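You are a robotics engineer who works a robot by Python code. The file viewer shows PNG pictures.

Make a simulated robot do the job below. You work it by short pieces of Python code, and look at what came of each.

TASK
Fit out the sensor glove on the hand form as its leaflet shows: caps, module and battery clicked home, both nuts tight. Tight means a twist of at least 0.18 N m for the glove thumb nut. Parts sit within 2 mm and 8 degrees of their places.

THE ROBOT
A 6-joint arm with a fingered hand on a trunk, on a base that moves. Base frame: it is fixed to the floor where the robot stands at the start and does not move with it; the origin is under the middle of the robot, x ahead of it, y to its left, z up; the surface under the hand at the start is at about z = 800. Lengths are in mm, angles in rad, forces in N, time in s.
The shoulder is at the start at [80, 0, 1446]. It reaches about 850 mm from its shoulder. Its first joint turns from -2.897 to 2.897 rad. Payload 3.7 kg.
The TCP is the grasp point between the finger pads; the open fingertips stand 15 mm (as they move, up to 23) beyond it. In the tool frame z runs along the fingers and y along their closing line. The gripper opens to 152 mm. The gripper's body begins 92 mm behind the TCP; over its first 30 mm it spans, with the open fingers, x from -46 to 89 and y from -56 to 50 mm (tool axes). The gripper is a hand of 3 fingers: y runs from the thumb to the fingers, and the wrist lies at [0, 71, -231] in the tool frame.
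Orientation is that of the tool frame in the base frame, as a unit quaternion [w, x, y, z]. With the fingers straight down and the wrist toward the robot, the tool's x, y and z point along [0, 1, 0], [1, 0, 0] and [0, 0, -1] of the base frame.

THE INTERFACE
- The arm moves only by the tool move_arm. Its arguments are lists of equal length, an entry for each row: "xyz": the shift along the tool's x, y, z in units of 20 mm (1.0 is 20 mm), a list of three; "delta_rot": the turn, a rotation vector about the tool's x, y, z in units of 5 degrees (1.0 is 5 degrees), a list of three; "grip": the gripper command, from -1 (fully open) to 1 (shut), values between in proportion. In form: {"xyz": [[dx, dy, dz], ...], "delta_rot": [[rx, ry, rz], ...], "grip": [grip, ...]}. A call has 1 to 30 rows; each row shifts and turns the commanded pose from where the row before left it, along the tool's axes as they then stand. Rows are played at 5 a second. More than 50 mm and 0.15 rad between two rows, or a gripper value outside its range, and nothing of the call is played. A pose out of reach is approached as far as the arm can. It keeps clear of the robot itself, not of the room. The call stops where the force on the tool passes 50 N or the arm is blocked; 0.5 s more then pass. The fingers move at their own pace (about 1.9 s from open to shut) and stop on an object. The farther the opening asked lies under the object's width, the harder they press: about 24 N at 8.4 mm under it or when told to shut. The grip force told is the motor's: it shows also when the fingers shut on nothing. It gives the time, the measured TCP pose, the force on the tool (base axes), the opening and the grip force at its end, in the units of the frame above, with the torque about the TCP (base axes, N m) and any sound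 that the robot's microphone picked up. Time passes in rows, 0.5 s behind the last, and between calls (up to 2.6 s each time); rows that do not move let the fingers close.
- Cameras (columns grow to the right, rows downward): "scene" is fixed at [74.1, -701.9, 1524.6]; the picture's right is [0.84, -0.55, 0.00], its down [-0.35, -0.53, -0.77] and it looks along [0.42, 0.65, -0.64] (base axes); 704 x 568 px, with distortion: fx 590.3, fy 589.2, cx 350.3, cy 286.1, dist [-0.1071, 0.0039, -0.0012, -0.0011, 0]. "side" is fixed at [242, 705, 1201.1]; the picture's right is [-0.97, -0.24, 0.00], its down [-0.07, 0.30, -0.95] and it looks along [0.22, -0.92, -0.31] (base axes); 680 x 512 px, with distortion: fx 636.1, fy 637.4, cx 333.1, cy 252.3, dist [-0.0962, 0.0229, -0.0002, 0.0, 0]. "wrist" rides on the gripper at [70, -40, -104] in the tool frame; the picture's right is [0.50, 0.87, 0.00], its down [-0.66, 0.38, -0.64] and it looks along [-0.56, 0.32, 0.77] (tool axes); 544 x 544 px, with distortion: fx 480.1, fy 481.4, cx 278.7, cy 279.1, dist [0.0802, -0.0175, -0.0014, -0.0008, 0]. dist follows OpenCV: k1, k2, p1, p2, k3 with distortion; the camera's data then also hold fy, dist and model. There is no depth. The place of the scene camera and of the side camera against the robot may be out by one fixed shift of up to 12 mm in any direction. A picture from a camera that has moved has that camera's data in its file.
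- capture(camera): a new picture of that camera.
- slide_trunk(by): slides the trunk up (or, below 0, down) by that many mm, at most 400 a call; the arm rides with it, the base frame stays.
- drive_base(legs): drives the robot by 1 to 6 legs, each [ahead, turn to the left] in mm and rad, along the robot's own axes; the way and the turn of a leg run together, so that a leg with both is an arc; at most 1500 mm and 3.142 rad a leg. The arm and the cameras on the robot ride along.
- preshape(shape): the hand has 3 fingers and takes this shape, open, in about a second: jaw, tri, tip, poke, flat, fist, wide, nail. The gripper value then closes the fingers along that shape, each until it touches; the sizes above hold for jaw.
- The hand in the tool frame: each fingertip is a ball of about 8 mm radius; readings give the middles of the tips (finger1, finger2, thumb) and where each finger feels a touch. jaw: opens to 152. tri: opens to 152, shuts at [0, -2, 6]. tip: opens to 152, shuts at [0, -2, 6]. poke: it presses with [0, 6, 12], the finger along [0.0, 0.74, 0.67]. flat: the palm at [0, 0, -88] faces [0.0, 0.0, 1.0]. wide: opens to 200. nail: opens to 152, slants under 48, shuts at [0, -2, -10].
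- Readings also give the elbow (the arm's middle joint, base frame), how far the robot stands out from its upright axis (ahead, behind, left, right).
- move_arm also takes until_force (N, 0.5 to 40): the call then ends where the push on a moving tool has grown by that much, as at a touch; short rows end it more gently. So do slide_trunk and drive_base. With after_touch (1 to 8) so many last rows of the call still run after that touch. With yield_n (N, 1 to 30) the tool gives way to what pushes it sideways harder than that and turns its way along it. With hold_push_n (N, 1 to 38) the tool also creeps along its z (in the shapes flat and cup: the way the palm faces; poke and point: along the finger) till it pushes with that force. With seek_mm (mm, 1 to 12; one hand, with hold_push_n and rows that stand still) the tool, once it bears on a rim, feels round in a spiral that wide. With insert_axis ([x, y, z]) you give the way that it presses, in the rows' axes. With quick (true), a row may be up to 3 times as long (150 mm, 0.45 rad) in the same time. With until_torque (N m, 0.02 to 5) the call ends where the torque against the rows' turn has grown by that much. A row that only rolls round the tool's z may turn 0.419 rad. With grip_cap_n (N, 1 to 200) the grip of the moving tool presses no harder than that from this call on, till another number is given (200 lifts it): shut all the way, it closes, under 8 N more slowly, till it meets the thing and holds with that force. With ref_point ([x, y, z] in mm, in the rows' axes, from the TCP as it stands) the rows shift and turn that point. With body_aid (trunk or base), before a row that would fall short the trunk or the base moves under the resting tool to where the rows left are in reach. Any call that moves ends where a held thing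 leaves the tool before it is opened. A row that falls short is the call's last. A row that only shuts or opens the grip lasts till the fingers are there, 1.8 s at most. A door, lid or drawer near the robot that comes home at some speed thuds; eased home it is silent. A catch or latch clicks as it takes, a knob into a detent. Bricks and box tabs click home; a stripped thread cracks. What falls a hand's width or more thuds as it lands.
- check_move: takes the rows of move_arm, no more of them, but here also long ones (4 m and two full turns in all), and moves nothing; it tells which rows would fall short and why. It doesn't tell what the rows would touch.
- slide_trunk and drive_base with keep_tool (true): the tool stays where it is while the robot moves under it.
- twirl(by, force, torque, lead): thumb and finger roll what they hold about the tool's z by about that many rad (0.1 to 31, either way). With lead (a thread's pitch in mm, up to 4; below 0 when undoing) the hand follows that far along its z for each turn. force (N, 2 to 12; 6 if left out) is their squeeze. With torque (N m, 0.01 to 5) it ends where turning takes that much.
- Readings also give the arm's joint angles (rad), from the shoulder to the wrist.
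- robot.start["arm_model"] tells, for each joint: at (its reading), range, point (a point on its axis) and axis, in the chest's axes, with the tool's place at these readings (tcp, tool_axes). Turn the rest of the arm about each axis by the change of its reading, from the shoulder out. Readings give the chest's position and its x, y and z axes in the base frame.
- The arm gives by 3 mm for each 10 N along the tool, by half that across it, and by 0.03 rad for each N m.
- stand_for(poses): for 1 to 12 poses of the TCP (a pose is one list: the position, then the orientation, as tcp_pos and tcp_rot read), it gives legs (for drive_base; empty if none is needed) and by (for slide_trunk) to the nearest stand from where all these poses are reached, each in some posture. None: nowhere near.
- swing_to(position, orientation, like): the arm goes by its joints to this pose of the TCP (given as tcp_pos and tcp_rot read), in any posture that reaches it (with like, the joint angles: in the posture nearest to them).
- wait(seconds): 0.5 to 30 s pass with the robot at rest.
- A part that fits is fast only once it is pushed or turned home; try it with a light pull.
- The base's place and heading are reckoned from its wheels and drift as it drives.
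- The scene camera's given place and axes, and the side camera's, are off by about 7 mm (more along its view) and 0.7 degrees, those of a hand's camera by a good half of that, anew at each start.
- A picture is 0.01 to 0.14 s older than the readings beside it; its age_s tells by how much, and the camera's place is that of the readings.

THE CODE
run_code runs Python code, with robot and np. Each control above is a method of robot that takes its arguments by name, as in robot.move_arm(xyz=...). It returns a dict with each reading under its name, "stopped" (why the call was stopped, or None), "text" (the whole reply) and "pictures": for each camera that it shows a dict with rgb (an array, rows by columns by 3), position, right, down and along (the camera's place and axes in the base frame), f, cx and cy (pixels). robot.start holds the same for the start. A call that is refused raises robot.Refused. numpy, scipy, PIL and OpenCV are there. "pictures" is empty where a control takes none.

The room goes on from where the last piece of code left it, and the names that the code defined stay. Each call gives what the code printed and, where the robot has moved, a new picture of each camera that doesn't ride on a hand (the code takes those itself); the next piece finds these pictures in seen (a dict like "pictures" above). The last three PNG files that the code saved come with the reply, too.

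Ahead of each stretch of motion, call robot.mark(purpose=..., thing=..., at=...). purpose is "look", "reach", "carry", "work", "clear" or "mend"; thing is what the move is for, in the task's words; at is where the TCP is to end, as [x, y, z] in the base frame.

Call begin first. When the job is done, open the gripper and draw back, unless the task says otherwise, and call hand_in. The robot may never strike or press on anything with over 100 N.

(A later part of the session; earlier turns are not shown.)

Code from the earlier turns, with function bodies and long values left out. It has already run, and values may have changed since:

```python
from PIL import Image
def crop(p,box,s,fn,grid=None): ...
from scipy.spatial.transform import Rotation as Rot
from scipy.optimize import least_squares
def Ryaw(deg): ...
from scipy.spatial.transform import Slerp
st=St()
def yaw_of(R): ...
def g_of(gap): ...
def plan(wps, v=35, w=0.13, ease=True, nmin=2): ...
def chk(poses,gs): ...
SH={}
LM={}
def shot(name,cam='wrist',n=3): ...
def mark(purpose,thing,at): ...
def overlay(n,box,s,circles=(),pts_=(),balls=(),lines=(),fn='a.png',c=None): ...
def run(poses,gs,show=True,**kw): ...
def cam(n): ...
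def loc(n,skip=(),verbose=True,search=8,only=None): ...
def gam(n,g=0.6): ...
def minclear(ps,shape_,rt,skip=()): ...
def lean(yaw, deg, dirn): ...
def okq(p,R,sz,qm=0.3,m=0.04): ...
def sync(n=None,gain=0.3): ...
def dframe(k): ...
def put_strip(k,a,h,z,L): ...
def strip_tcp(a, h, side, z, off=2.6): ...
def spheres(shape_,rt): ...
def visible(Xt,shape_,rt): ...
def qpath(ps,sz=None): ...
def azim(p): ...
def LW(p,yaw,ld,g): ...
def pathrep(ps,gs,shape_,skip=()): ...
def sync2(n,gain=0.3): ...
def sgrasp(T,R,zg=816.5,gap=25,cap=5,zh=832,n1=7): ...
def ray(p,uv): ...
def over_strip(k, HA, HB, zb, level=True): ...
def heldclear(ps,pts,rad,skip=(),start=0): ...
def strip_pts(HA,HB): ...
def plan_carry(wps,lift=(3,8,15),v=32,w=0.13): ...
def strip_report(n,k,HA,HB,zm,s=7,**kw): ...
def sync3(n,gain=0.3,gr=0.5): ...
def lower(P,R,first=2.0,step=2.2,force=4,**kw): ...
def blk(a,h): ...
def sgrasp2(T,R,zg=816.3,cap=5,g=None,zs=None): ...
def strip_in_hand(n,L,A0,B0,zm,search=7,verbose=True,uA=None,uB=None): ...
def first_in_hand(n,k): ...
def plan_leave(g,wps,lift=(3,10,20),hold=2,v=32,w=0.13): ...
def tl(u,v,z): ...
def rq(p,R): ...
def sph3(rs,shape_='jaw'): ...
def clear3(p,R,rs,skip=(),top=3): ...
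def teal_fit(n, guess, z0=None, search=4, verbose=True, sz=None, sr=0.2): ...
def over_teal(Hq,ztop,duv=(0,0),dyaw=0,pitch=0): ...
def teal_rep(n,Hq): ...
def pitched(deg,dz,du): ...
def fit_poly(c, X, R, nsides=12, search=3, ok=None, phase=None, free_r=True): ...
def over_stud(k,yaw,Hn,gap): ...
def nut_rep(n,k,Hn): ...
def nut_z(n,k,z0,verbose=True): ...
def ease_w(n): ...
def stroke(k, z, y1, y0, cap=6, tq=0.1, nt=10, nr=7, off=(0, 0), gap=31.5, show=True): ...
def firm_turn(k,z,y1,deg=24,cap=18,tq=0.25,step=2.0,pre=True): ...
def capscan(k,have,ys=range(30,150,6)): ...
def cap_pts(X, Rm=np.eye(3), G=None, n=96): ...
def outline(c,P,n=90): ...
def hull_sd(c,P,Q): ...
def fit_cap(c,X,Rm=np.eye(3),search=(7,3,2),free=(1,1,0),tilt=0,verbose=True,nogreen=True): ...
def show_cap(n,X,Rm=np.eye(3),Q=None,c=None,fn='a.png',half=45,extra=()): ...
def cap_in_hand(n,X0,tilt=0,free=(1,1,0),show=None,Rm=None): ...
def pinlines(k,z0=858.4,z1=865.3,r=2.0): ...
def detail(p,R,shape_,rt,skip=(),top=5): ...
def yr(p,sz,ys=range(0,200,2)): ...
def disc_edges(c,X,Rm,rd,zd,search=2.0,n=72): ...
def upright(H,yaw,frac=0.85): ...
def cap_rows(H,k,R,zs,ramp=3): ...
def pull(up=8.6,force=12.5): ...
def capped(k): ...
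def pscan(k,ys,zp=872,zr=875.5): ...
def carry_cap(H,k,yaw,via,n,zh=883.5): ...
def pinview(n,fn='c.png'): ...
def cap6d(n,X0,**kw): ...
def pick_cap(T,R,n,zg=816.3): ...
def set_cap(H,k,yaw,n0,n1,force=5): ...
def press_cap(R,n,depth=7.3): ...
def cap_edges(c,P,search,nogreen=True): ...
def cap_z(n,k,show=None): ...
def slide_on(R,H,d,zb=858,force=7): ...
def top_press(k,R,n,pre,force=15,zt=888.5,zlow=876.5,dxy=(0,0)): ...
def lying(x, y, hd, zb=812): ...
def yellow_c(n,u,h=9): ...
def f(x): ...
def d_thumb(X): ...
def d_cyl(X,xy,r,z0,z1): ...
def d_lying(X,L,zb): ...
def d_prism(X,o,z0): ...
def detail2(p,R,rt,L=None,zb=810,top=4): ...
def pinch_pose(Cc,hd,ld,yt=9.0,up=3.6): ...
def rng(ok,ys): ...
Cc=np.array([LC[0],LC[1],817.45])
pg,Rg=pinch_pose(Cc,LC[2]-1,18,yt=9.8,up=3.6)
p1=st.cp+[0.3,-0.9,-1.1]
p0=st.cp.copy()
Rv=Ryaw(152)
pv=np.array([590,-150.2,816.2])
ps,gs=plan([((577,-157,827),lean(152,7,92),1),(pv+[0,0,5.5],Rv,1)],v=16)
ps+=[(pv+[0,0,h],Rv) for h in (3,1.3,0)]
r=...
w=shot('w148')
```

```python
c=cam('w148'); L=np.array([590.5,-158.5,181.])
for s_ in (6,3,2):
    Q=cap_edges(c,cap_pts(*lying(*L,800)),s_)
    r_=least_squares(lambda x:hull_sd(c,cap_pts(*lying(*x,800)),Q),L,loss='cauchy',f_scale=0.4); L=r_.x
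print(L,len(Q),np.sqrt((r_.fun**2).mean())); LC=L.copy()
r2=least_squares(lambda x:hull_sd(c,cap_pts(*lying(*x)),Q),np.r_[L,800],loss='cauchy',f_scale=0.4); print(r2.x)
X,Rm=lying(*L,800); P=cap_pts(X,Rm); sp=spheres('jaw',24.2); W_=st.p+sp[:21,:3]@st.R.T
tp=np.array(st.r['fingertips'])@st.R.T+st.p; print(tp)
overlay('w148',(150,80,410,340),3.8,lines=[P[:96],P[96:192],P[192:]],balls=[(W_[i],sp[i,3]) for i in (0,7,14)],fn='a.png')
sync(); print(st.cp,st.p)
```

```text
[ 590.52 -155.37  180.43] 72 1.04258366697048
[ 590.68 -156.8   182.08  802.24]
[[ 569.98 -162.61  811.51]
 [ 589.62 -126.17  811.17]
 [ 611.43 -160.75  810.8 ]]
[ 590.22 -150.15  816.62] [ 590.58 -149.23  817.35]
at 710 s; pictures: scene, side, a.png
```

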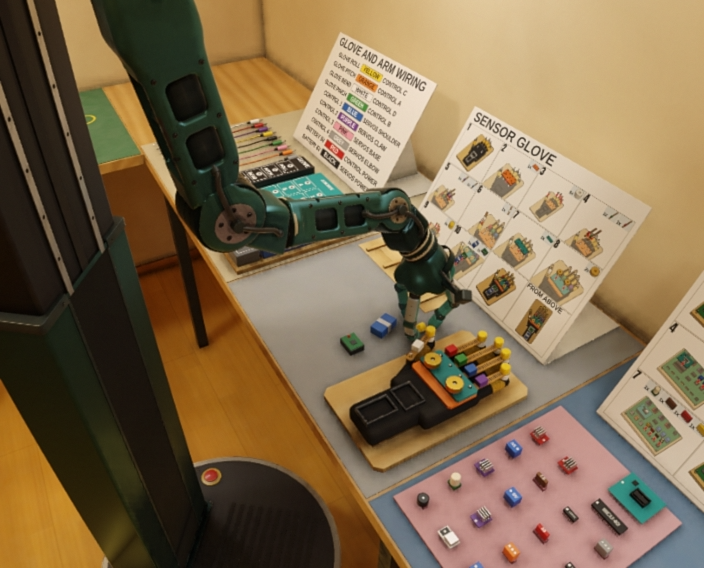

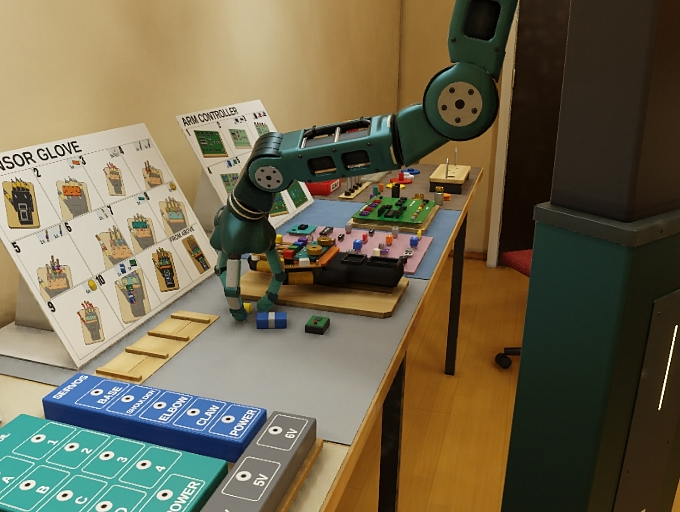

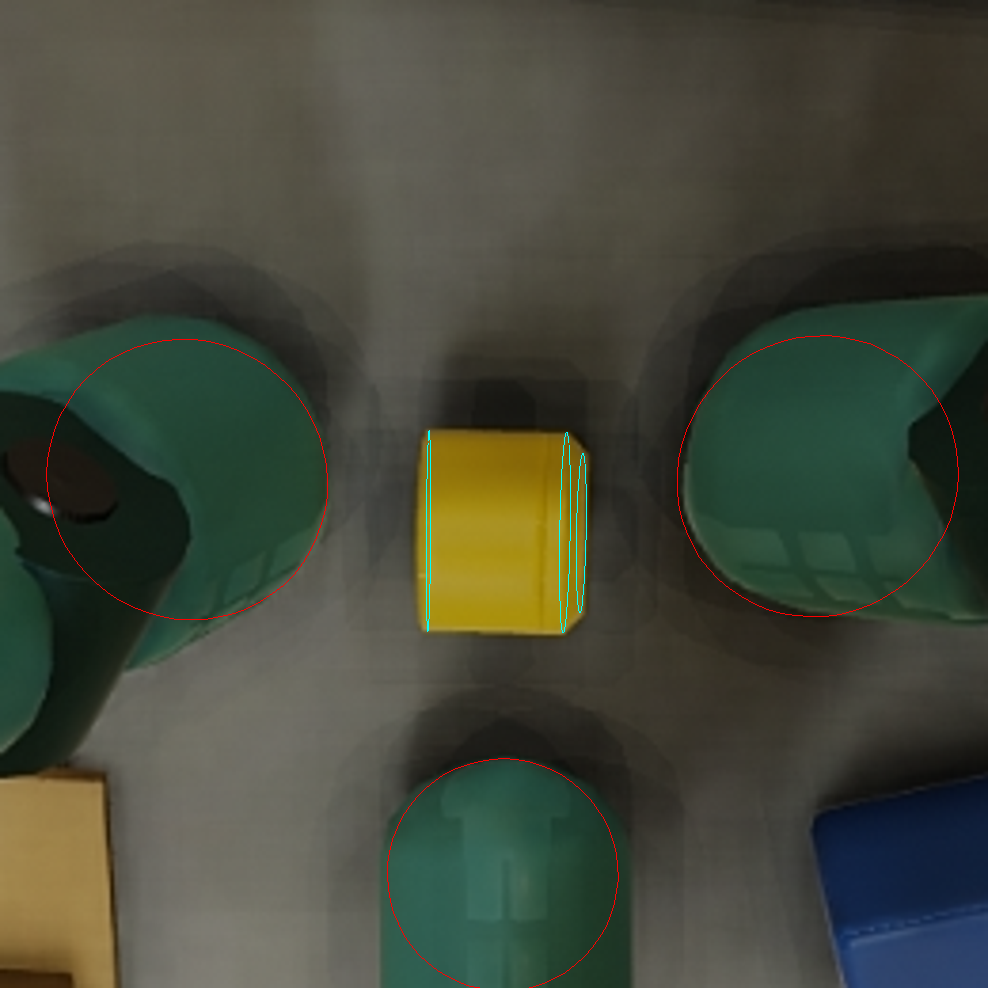

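```python
w=shot('w149'); c=cam('w149'); L=LC.copy()
for s_ in (6,3,2):
    Q=cap_edges(c,cap_pts(*lying(*L,800)),s_); r_=least_squares(lambda x:hull_sd(c,cap_pts(*lying(*x,800)),Q),L,loss='cauchy',f_scale=0.4); L=r_.x
print(L,np.sqrt((r_.fun**2).mean())); LC=L.copy()
b=st.p+st.R@spheres('jaw',24.2)[0,:3]; dy=(L[1]-0.5)-b[1]; dx0=(L[0]-5.75)-(b[0]+9.6); print(b,dy,dx0)
p0=st.cp.copy()+[0.2,0.4,0.3]; mark('mend','cap',p0+[dx0+12,dy,8])
arc=[(-4.5,0.0,0.6),(-2.5,0.0,1),(-0.8,0.8,1),(1.2,2.2,1),(3.3,3.8,1),(5.5,5.1,1),(7.7,6.3,1),(9.7,7.2,1),(11.7,7.8,1)]
ps=[(p0+[dx0+a,dy*f_+0.02*a,h],Rv) for a,h,f_ in arc]
r=run(ps,[st.g]*len(ps),until_force=4)
w=shot('w150'); crop(w,(150,80,410,340),3.4,'a.png')
```

```text
[ 590.54 -155.33  179.53] 0.6277480584883363
[ 568.7  -162.78  811.31] 6.94456144436154 6.489759567806459
t 712.1 p [ 609.21 -141.34  824.84] yaw 151.78 tilt [-0.51 -0.04] | rd-cmd [ 0.65  2.03 -0.62] fk-cmd [0.56 0.44 0.86] dR [-0.51 -0.04 -0.22]
   F [0.5, -0.2, -0.6] M [-0.02, -0.01, 0.01] gap 32.5 ff 0.1 stop None q [-0.735, 0.094, 0.0, 1.285, -0.469, -0.803, -2.396] trunk 1476.4
   tips [[21.5, 11.8, 6.0], [-19.9, 11.8, 6.0], [0.2, -23.8, 6.6]]
at 712 s; pictures: scene, side, a.png
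```

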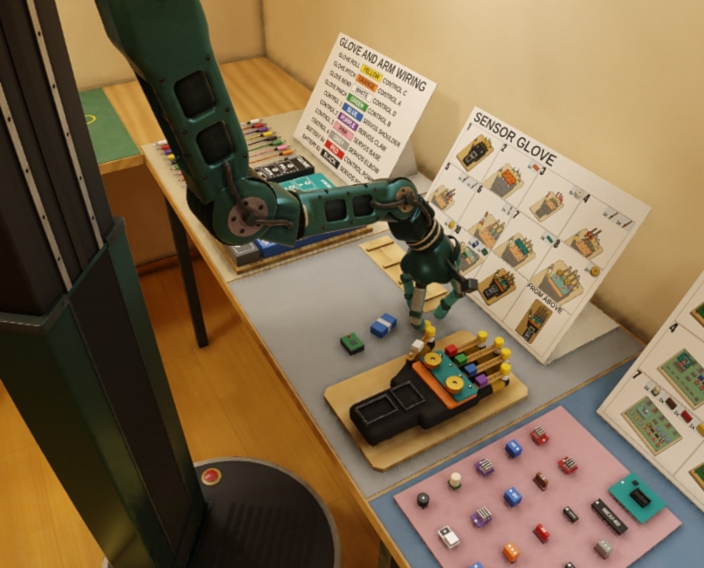

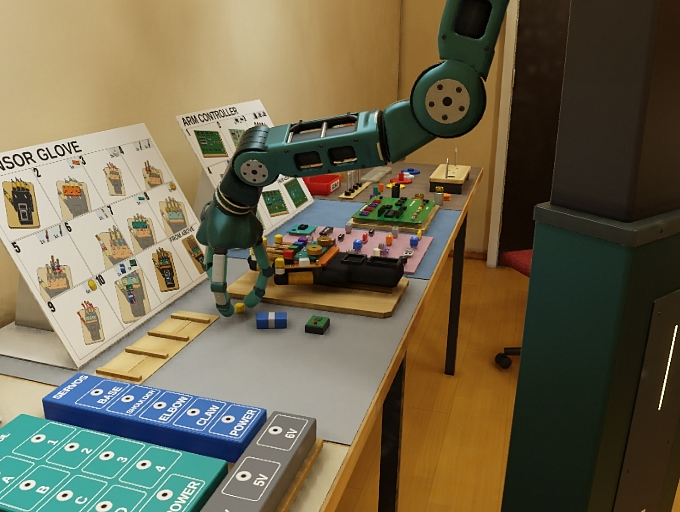

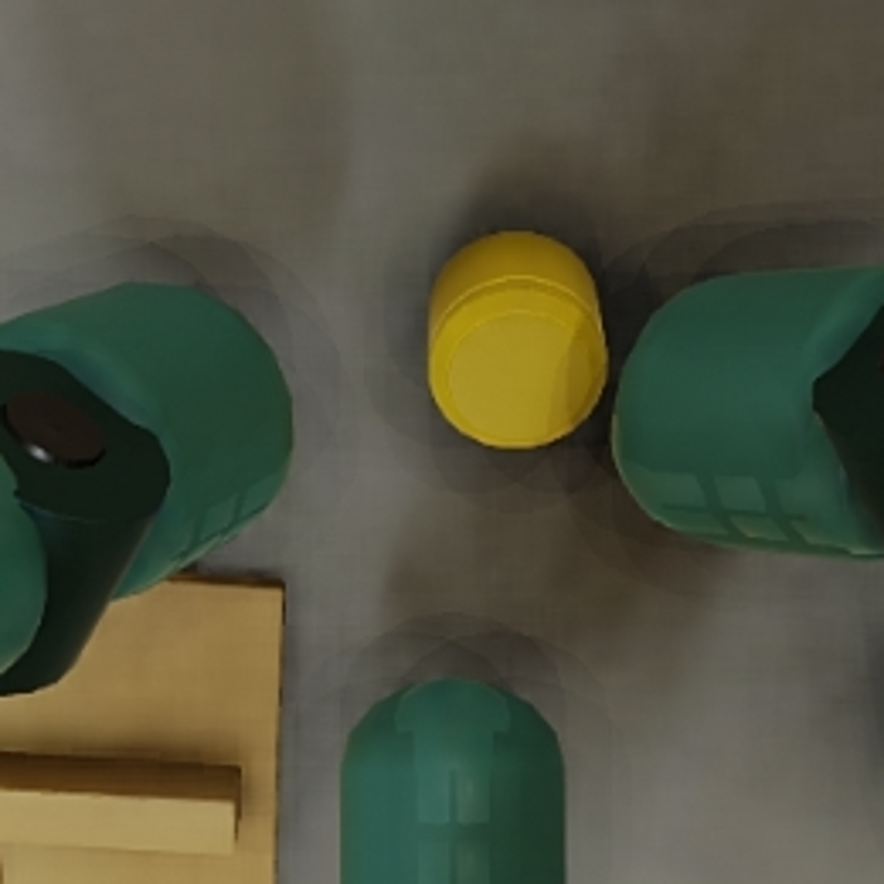

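```python
w=shot('w151'); X,Rm,Q=fit_cap(cam('w151'),np.array([604,-155,811.5])); sync(); print(st.cp,st.p)
T=X[:2]-0.5*(st.p-st.cp)[:2]; R=Ryaw(147); mark('mend','cap',np.r_[T,816]); print(T)
p0=st.cp.copy(); sl=Slerp([0,1],Rot.from_matrix([st.cR,R]))
ps=[(np.r_[p0[:2]+(T-p0[:2])*f_,z],sl(f_).as_matrix()) for f_,z in ((0.25,825),(0.65,824.5),(0.95,822.5),(1,819.5),(1,817.2),(1,815.8))]
gs=[g_of(a) for a in (32,32,28,24,22,22)]
r=run(ps,gs,until_force=4)
w=shot('w152'); X,Rm,Q=fit_cap(cam('w152'),X); print('cap - tcp',X-st.p); show_cap('w152',X,Rm,Q,fn='a.png',half=70)
```

```text
cap top [ 603.85 -154.98  811.5 ] up [ 0. -0.  1.] n 76 good 76 rms 0.14 grow px -0.00
[ 608.32 -142.38  824.78] [ 609.21 -141.34  824.84]
[ 603.41 -155.5 ]
t 713.7 p [ 603.22 -155.44  815.03] yaw 146.75 tilt [-0.31  0.09] | rd-cmd [-0.14 -0.17 -1.2 ] fk-cmd [-0.23  0.29 -0.35] dR [-0.31  0.09 -0.25]
   F [0.9, 1.0, -0.2] M [0.01, 0.01, 0.01] gap 22.4 ff 0.0 stop None q [-0.709, 0.099, 0.0, 1.239, -0.522, -0.798, -2.299] trunk 1476.4
   tips [[16.6, 11.0, 5.8], [-17.0, 8.9, 5.5], [0.6, -19.9, 5.5]]
cap top [ 603.06 -155.93  811.5 ] up [ 0. -0.  1.] n 47 good 47 rms 0.16 grow px 0.05
cap - tcp [-0.16 -0.49 -3.53]
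at 714 s; pictures: scene, side, a.png
```

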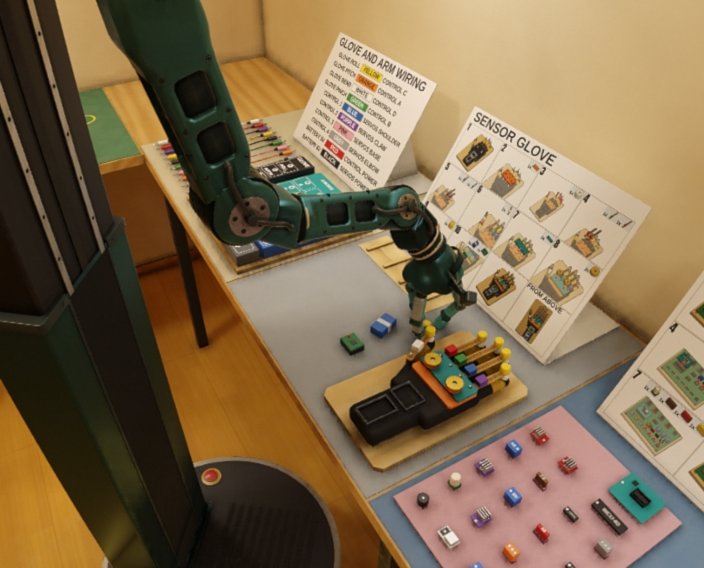

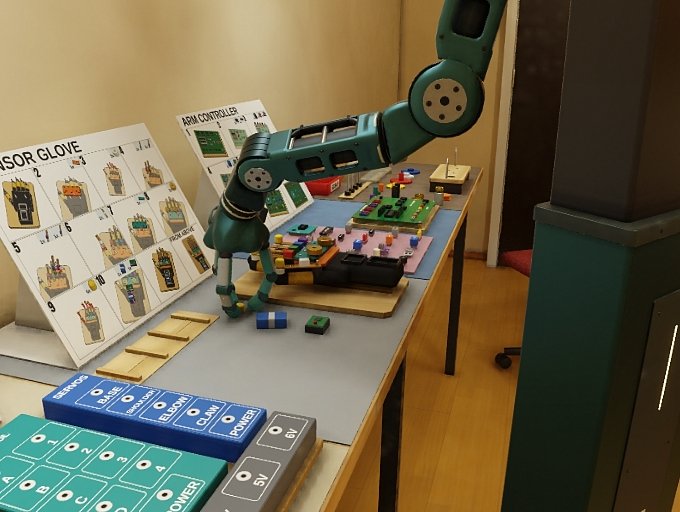

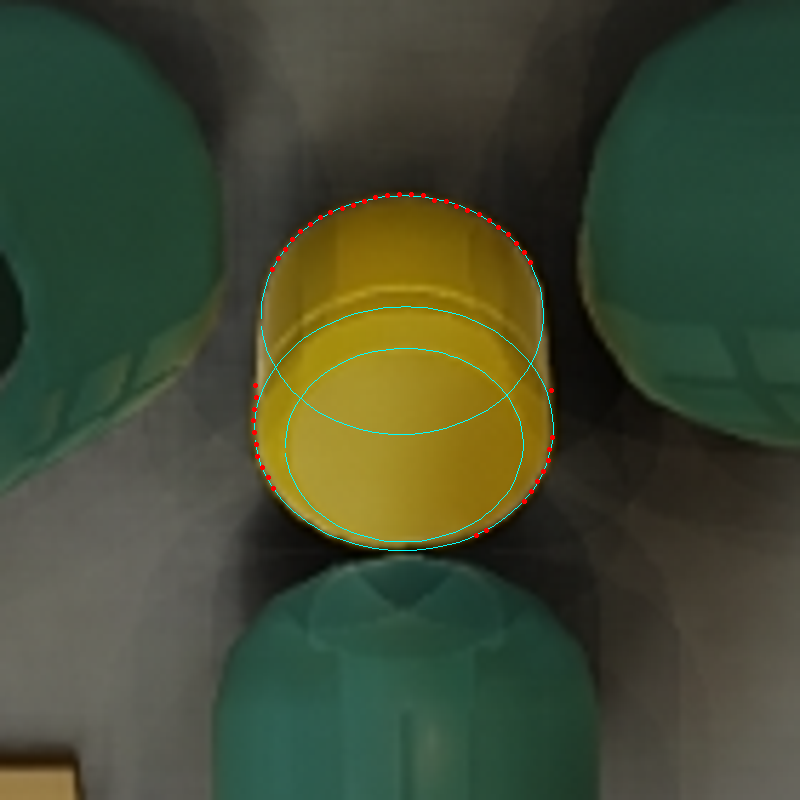

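```python
p0=st.cp.copy()-[0,0,0.4]; r=run([(p0,R)]*3,[1]*3,grip_cap_n=6)
w=shot('w153'); H=cap6d('w153',[0,0,4.3])
mark('carry','cap',np.r_[LM['thumbbase'][:2],880])
r=run([(p0+[0,0,h],R) for h in (2,6,10)],[1]*3)
w=shot('w154'); H=cap6d('w154',[0,0,4.3],show='b.png')
ims=[Image.fromarray(gam(n,0.6)['rgb']).crop((245,180,320,285)).resize((375,525),Image.BICUBIC) for n in ('w140','w100','w153','w154')]
W=Image.new('RGB',(1500,525)); [W.paste(im,(375*i,0)) for i,im in enumerate(ims)]; W.save('a.png')
```

```text
t 715.0 p [ 603.   -155.76  814.45] yaw 146.75 tilt [-0.36 -0.06] | rd-cmd [-0.25 -0.77 -1.7 ] fk-cmd [-0.56  0.25 -0.19] dR [-0.36 -0.06 -0.25]
   F [0.0, -0.4, 1.1] M [-0.01, -0.02, 0.02] gap 12.1 ff 6.2 stop None q [-0.709, 0.096, 0.0, 1.241, -0.524, -0.794, -2.297] trunk 1476.4
   tips [[11.9, 7.4, 5.7], [-11.5, 6.4, 5.4], [-0.7, -12.8, 5.5]]
   >> mean force: [1.04, -0.47, 2.24]
   >> touch: [[6.1, 4.2, 5.9], [-6.8, 2.9, 6.4], [-0.8, -8.6, 8.7]]
w153 top [-0.34  0.61  4.3 ] bottom [-0.54  0.6  15.78] up [ 0.02  0.   -1.  ] tilt 1.0 n 13 30 med 0.13
t 715.8 p [ 602.84 -155.84  825.05] yaw 146.75 tilt [-0.36 -0.06] | rd-cmd [-0.64 -0.26 -0.2 ] fk-cmd [-0.49 -0.42 -0.5 ] dR [-0.36 -0.06 -0.25]
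   F [-0.2, 0.5, 0.0] M [0.01, -0.01, -0.02] gap 12.1 ff 6.1 stop None q [-0.707, 0.086, 0.0, 1.293, -0.503, -0.831, -2.328] trunk 1476.4
   tips [[11.8, 7.1, 6.1], [-11.5, 6.4, 5.4], [-0.7, -12.8, 5.5]]
   >> touch: [[6.4, 3.9, 6.1], [-6.8, 3.3, 5.7], [0.4, -7.0, 5.9]]
w154 top [-0.26  0.68  4.3 ] bottom [-0.56  0.65 15.78] up [ 0.03  0.   -1.  ] tilt 1.5 n 21 29 med 0.08
at 716 s; pictures: scene, side, b.png, a.png
```

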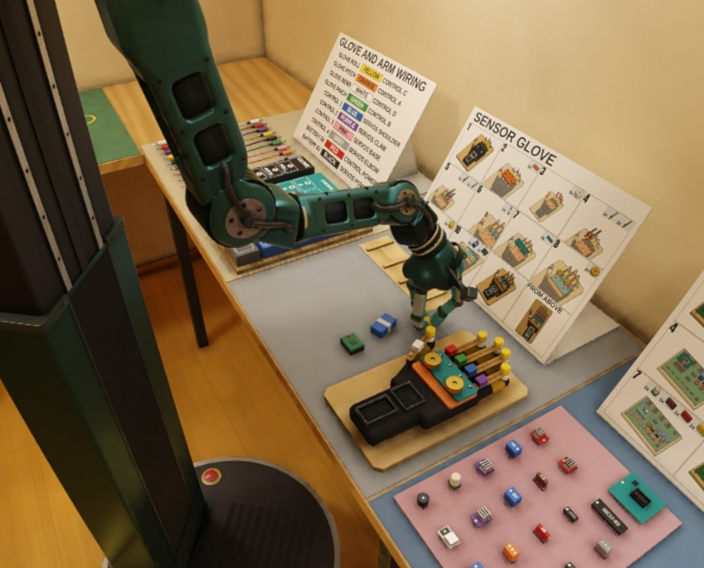

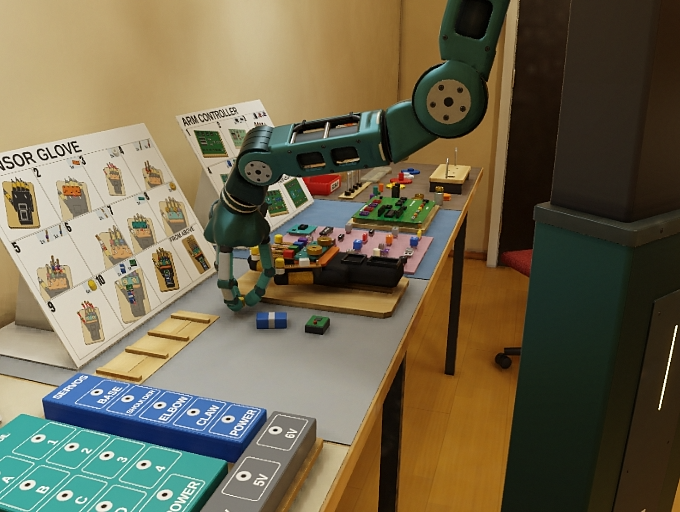

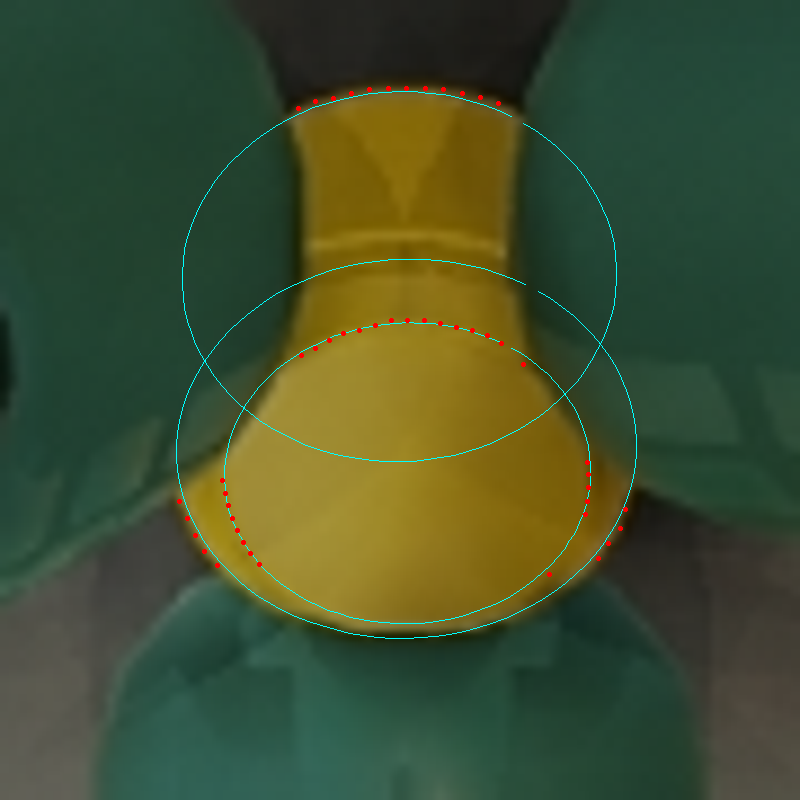

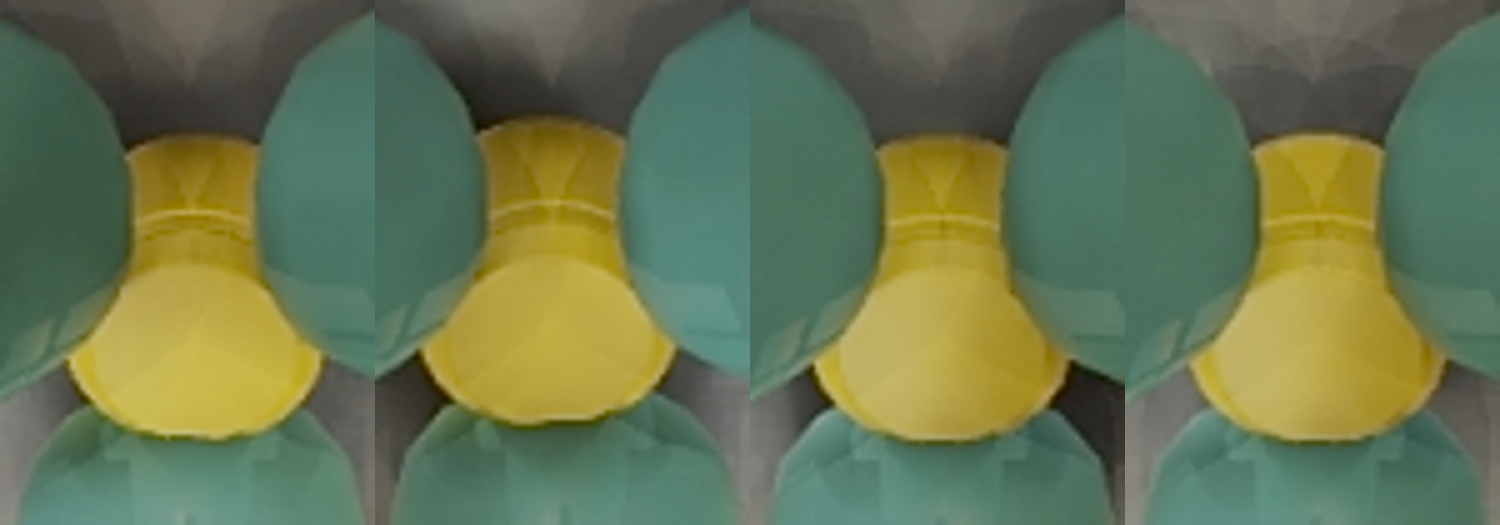

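```python
k='thumbbase'
for y in (145,147,149):
  for ld,dr in ((2,146),(4,146),(4,130),(6,140)):
    R_=lean(y,ld,dr); p=np.r_[LM[k][:2],863.6]-R_@H[2]
    print(y,ld,dr,okq(p,R_,1476),okq(p+[0,0,22],R_,1476),detail(p,R_,'jaw',13.3,skip=('pin_'+k,),top=3),detail(p,R_,'jaw',17.5,skip=('pin_'+k,),top=2))
Rp=lean(146.5,4,142); tgt=np.r_[LM[k][:2],882.5]-Rp@H[2]
ps,gs=plan([((575,-160,862),lean(147,1,142),1),((520,-195,896),lean(146.5,3,142),1),(tgt,Rp,1)],v=22)
t=chk(ps,gs).split('\n')[0]; mc=minclear(ps,'jaw',13.5,()); print(t,mc,len(ps),min(heldclear(ps,H[2][None],7.5)),qpath(ps)[:,[4,5,6,8]].round(2).T)
if t.startswith('every') and mc[0][0]>3:
    r=run(ps,gs); w=shot('w155'); loc('w155'); crop(w,(0,0,544,544),1.8,'a.png'); H=cap6d('w155',H[0],show='b.png'); pinview('w155'); print(H)
```

```text
145 2 146 True True [(-1.1, 'nutA', 15), (-0.2, 'b_white', 14), (0.7, 'teal', 14)] [(-2.0, 'nutA', 15), (0.3, 'teal', 14)]
145 4 146 True True [(-0.5, 'nutA', 15), (-0.1, 'b_white', 14), (1.3, 'teal', 14)] [(-1.3, 'nutA', 15), (1.0, 'teal', 14)]
145 4 130 True True [(-0.2, 'b_white', 14), (-0.2, 'nutA', 15), (1.3, 'teal', 14)] [(-1.1, 'nutA', 15), (1.0, 'teal', 14)]
145 6 140 True True [(0.1, 'b_white', 14), (0.4, 'nutA', 15), (1.8, 'teal', 14)] [(-0.5, 'nutA', 15), (1.7, 'teal', 14)]
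147 2 146 True True [(-0.7, 'b_white', 14), (-0.5, 'nutA', 15), (0.9, 'teal', 14)] [(-1.3, 'nutA', 15), (0.4, 'teal', 14)]
147 4 146 True True [(-0.5, 'b_white', 14), (0.2, 'nutA', 15), (1.4, 'teal', 14)] [(-0.6, 'nutA', 15), (1.1, 'teal', 14)]
147 4 130 True True [(-0.7, 'b_white', 14), (0.4, 'nutA', 15), (1.4, 'teal', 14)] [(-0.4, 'nutA', 15), (1.1, 'teal', 14)]
147 6 140 True True [(-0.4, 'b_white', 14), (0.9, 'nutA', 15), (2.0, 'teal', 14)] [(0.2, 'nutA', 15), (1.5, 'b_white', 14)]
149 2 146 True True [(-1.1, 'b_white', 14), (0.2, 'nutA', 15), (1.0, 'teal', 14)] [(-0.5, 'nutA', 15), (0.6, 'teal', 14)]
149 4 146 True True [(-0.9, 'b_white', 14), (0.8, 'nutA', 15), (1.6, 'teal', 14)] [(0.1, 'nutA', 15), (1.0, 'b_white', 14)]
149 4 130 True True [(-1.1, 'b_white', 14), (1.0, 'nutA', 15), (1.6, 'teal', 14)] [(0.4, 'nutA', 15), (0.9, 'b_white', 14)]
149 6 140 True True [(-0.8, 'b_white', 14), (1.6, 'nutA', 15), (2.2, 'teal', 14)] [(0.9, 'nutA', 15), (1.1, 'b_white', 14)]
every row is in reach ((10.7, 'nutA'), 9) 10 (8.2, 'b_white') [[-0.48 -0.46 -0.44 -0.43 -0.41 -0.38 -0.34 -0.29 -0.23 -0.2 ]
 [-0.85 -0.9  -0.95 -0.98 -1.   -1.   -0.98 -0.94 -0.92 -0.91]
 [-2.36 -2.39 -2.43 -2.46 -2.51 -2.57 -2.64 -2.73 -2.82 -2.86]
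 [ 0.64  0.61  0.57  0.54  0.49  0.43  0.37  0.27  0.19  0.14]]
t 717.0 p [ 583.88 -158.22  853.6 ] yaw 146.90 tilt [-0.65 -0.48] | rd-cmd [ 85.76  80.74 -45.11] fk-cmd [ 83.45  79.97 -44.31] dR [1.8  2.68 0.39]
   F [-0.1, -0.1, 0.0] M [-0.01, -0.01, 0.0] gap 0.6 ff 0.1 stop stopped in row 4: the held thing left the tool; the commanded pose is now the measured one q [-0.7, -0.007, 0.0, 1.515, -0.457, -0.932, -2.407] trunk 1476.3
   tips [[7.8, 4.9, 6.5], [-7.4, 5.4, 6.8], [-0.2, -9.1, 6.7]]
   >> heard: thud
   >> stopped in row 4: the held thing left the tool; the commanded pose is now the measured one
   (resync)
no landmarks
w155 top [-0.26  0.68  4.3 ] bottom [-0.26  0.68 15.78] up [ 0.  0. -1.] tilt 0.0 n 0 0 med nan
(array([-0.26,  0.68,  4.3 ]), array([[ 1.  ,  0.  , -0.01],
       [-0.  , -1.  , -0.03],
       [-0.01,  0.03, -1.  ]]), array([-0.09,  0.98, 15.77]))
at 717 s; pictures: scene, side, a.png, b.png
```

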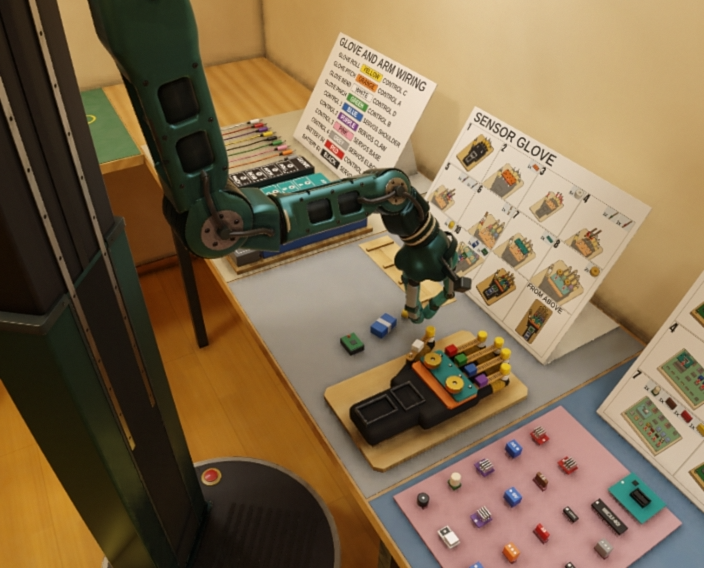

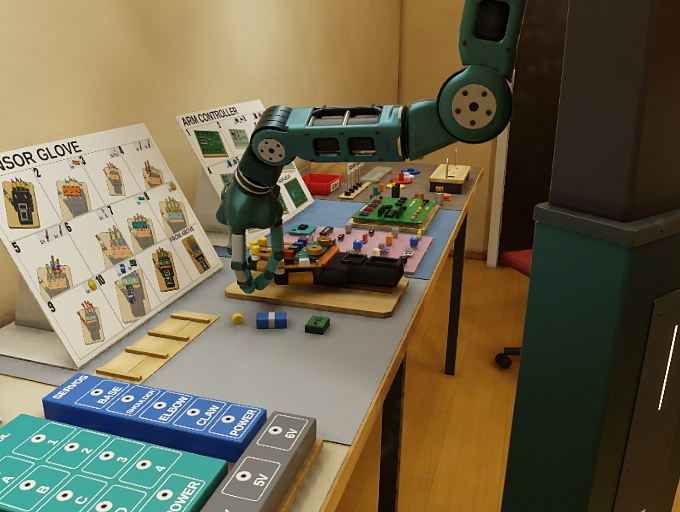

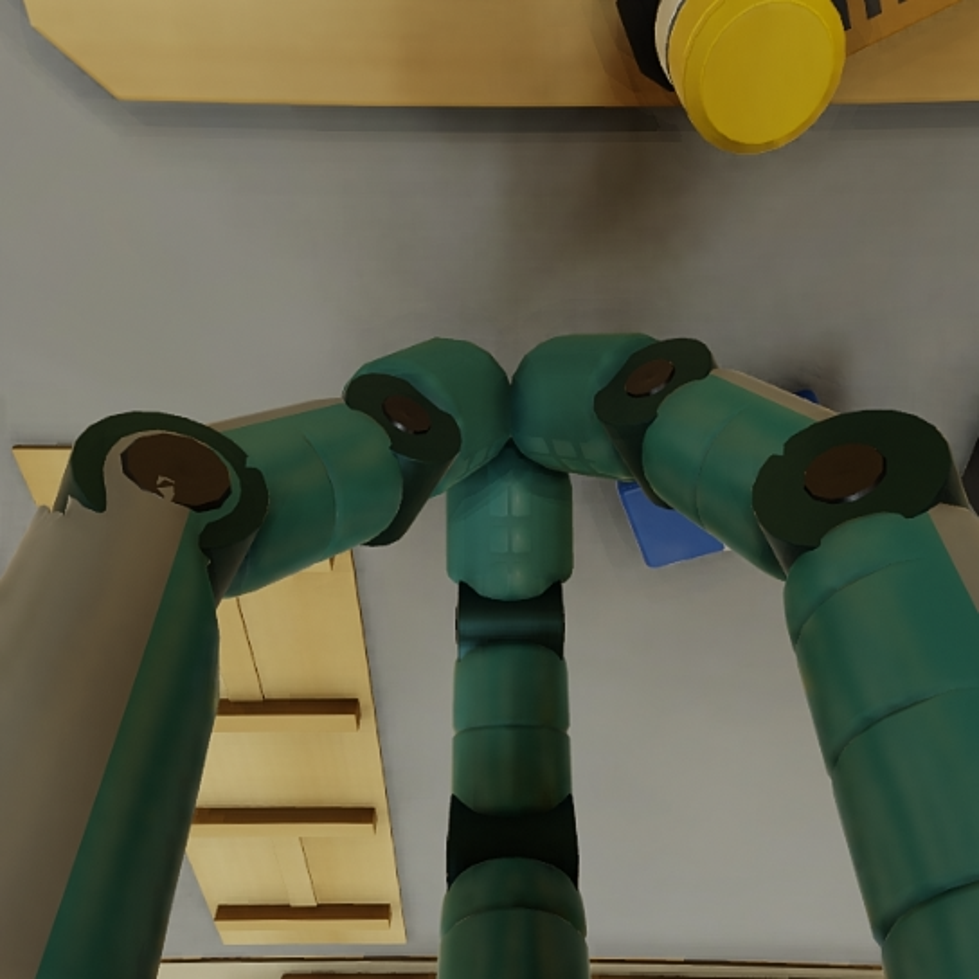

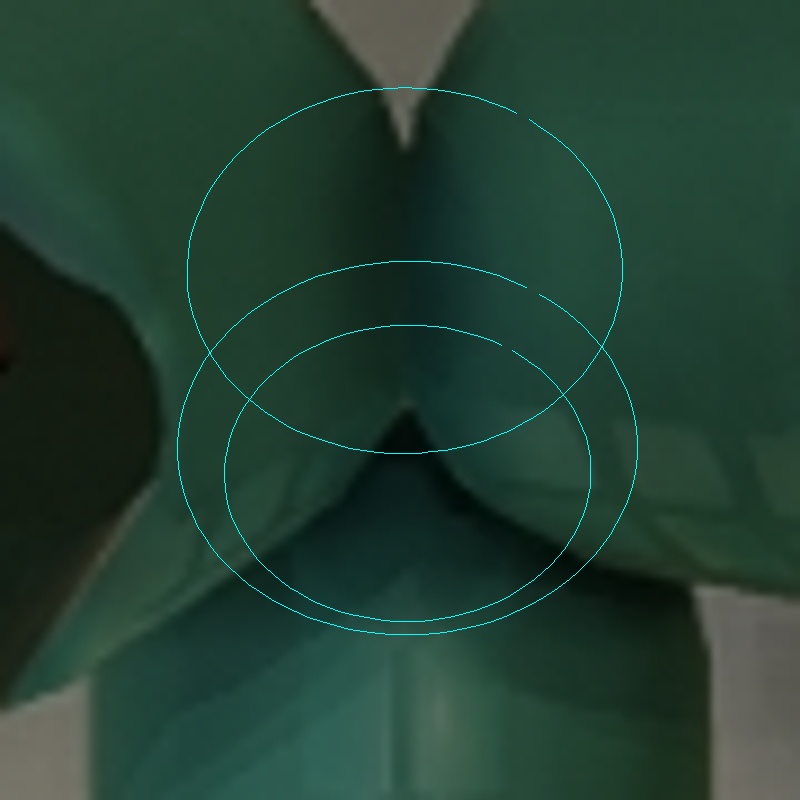

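```python
d=shot('d18','side',n=8); s=shot('s18','scene',n=8)
A=crop(d,(215,295,295,345),10,'a.png'); B=crop(s,(375,290,435,340),10,'a.png')
W=Image.new('RGB',(1400,500)); W.paste(A,(0,0)); W.paste(B,(800,0)); W.save('a.png')
print([(n,round(float(p['tips'][:,2].mean()),1),round(float(np.linalg.norm(p['tips'][:,:2],axis=1).mean()),1)) for n,p in SH.items() if p['cam']=='wrist' and n[1:].isdigit() and int(n[1:])<99])
```

```text
[('w0', 6.5, 83.9), ('w1', 6.2, 76.0), ('w2', 7.1, 57.7), ('w3', 7.1, 57.7), ('w4', 5.7, 54.0), ('w5', 5.7, 54.0), ('w6', 6.1, 45.5), ('w7', 6.1, 41.6), ('w8', 4.7, 34.8), ('w9', 4.7, 34.8), ('w10', 4.8, 34.6), ('w11', 6.2, 50.7), ('w12', -9.9, 25.2), ('w13', -9.8, 22.8), ('w14', -10.7, 14.4), ('w15', -10.4, 14.0), ('w16', -10.9, 13.2), ('w17', -10.1, 13.6), ('w18', -9.9, 21.4), ('w19', -10.2, 13.5), ('w20', -11.1, 13.5), ('w21', -10.6, 13.5), ('w22', -10.6, 13.5), ('w23', -9.8, 22.3), ('w24', -10.5, 13.8), ('w25', -10.5, 13.8), ('w26', -11.0, 14.0), ('w27', -10.2, 13.9), ('w28', -10.0, 20.0), ('w29', -10.0, 20.0), ('w30', -10.3, 20.1), ('w31', -12.3, 13.6), ('w32', -11.7, 13.1), ('w33', -10.8, 13.0), ('w34', -9.8, 21.1), ('w35', -11.1, 13.8), ('w36', -11.1, 13.8), ('w37', -10.9, 13.7), ('w38', -10.3, 13.7), ('w39', -10.2, 20.5), ('w40', -10.2, 20.5), ('w41', -11.0, 13.3), ('w42', -10.4, 13.4), ('w43', -10.4, 13.4), ('w44', -10.4, 13.4), ('w45', 6.5, 82.5), ('w46', 6.1, 14.9), ('w47', 6.1, 14.9), ('w48', 6.1, 14.9), ('w49', 6.1, 14.9), ('w50', 6.0, 19.9), ('w51', 6.3, 15.6), ('w52', 5.6, 15.2), ('w53', 5.6, 15.2), ('w54', 6.1, 15.8), ('w55', 5.9, 19.2), ('w56', 5.7, 14.9), ('w57', 5.7, 14.9), ('w58', 5.7, 14.9), ('w59', 5.7, 14.9), ('w60', 6.1, 19.7), ('w61', 6.3, 15.3), ('w62', 5.7, 15.8), ('w63', 5.8, 15.9), ('w64', 5.8, 15.9), ('w65', 5.6, 19.8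), ('w66', 6.4, 15.1), ('w67', 6.3, 15.0), ('w68', 6.2, 15.3), ('w69', 5.9, 15.1), ('w70', 6.0, 68.9), ('w71', 5.8, 44.3), ('w72', 5.8, 44.3), ('w73', 6.5, 74.3), ('w74', 5.9, 61.0), ('w75', 6.0, 53.8), ('w76', 5.3, 43.1), ('w77', 5.4, 42.9), ('w78', 5.6, 42.9), ('w79', 5.6, 42.9), ('w80', 6.4, 71.5), ('w81', 6.4, 71.5), ('w82', 5.8, 24.5), ('w83', 5.9, 17.9), ('w84', 6.0, 18.2), ('w85', 6.1, 17.8), ('w86', 6.6, 22.7), ('w87', 6.8, 22.9), ('w88', 5.0, 16.1), ('w89', 5.2, 22.8), ('w90', 4.0, 14.6), ('w91', 6.4, 25.3), ('w92', 5.9, 17.7), ('w93', 5.9, 17.7), ('w94', 6.0, 18.1), ('w95', 6.0, 18.1), ('w96', 5.5, 17.5), ('w97', 4.3, 14.9), ('w98', 4.4, 15.0)]
at 717 s; pictures: a.png
```

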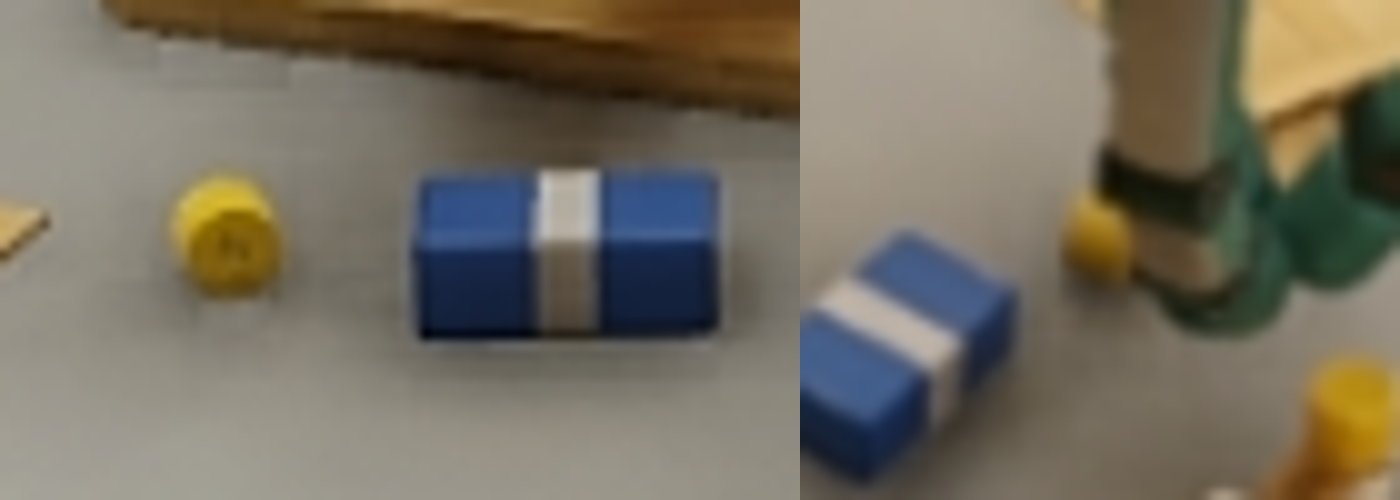

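```python
ims=[Image.fromarray(gam(n,0.65)['rgb']).crop((150,160,420,400)).resize((675,600),Image.BICUBIC) for n in ('w18','w19','w24','w35')]
W=Image.new('RGB',(1350,1200)); [W.paste(im,(675*(i%2),600*(i//2))) for i,im in enumerate(ims)]; W.save('a.png')
for n in ('w13','w14','w15','w16','w17','w18','w19','w20','w21','w22','w24','w25','w26','w27','w31','w32','w33','w35','w36','w37','w38','w41','w42','w44'): print(n,SH[n].get('ep',SH[n]['pp']).round(1),round(yaw_of(SH[n]['pR'])),SH[n]['tips'].tolist())
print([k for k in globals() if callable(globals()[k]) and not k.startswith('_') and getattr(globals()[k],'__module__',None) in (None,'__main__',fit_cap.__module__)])
```

```text
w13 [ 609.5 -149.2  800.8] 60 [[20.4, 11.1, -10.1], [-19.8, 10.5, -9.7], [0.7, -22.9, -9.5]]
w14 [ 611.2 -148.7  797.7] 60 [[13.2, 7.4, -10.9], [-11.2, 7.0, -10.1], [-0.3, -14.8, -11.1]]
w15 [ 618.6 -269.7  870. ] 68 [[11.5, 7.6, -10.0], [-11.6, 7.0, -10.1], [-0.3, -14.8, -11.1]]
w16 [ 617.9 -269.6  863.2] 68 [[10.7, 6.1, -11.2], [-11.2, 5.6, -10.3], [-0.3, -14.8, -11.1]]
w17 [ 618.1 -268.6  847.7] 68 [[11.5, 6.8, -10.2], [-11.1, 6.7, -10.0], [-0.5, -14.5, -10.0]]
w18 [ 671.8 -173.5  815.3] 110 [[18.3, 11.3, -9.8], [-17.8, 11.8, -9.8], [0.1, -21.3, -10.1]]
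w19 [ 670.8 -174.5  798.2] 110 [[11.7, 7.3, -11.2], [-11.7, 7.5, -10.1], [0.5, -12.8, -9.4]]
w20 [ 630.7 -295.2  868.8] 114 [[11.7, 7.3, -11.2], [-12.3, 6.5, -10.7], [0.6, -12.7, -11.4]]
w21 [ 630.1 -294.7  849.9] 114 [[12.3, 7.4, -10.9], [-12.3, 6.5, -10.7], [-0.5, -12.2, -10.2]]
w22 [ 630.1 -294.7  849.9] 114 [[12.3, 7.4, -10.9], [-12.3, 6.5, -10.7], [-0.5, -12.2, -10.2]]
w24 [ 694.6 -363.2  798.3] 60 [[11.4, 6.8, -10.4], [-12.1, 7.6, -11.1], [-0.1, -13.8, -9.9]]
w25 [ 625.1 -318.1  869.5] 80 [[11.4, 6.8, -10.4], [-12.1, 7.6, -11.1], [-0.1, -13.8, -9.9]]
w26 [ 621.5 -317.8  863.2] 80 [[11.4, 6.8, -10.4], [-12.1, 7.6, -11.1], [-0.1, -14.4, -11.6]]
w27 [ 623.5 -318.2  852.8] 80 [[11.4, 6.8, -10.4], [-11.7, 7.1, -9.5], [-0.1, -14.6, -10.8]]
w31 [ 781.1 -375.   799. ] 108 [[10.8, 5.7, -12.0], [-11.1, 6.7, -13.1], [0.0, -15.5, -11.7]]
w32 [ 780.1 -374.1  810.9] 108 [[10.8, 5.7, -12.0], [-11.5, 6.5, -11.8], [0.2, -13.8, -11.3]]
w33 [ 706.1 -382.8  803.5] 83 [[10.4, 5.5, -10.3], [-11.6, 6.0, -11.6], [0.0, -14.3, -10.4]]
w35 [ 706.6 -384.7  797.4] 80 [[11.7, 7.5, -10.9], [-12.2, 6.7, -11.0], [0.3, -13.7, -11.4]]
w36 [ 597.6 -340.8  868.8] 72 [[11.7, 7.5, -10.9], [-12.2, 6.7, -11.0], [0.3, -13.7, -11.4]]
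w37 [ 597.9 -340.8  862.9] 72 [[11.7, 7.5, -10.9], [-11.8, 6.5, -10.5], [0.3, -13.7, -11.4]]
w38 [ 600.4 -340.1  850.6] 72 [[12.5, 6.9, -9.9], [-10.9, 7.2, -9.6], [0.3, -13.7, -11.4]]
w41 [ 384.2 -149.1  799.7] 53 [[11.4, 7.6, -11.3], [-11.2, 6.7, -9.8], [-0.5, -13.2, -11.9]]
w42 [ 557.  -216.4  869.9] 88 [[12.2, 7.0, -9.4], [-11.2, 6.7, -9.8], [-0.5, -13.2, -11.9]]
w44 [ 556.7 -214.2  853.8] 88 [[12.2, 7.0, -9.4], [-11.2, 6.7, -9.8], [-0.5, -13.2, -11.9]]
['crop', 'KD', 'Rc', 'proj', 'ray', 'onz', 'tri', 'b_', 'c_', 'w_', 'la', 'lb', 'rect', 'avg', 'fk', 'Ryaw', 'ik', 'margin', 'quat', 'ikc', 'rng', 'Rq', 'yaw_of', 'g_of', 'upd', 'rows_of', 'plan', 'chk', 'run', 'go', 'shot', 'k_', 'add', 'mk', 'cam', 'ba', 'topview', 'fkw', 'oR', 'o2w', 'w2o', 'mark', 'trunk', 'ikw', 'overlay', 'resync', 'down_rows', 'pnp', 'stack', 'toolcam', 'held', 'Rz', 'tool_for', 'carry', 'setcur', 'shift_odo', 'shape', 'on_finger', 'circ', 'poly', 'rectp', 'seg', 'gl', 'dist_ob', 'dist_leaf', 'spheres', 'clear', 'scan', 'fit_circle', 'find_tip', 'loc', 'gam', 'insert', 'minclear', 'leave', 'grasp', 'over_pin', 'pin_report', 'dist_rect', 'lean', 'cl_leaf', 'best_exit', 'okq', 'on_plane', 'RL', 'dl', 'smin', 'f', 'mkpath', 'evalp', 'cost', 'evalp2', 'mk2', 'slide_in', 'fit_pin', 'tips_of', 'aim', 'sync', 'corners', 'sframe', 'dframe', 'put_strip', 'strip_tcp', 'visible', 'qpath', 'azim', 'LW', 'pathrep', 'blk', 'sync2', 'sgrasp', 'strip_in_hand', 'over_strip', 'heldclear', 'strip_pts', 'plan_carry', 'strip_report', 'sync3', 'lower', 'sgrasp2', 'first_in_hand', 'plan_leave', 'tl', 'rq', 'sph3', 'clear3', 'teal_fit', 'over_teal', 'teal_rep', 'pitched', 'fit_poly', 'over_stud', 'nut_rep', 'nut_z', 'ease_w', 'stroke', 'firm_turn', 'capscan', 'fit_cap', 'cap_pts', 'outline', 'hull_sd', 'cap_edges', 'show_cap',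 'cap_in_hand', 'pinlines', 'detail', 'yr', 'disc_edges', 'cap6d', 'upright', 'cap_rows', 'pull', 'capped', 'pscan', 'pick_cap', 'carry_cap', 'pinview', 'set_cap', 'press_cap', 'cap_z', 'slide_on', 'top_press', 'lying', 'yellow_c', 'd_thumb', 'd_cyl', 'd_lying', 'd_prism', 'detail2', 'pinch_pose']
at 717 s; pictures: a.png
```

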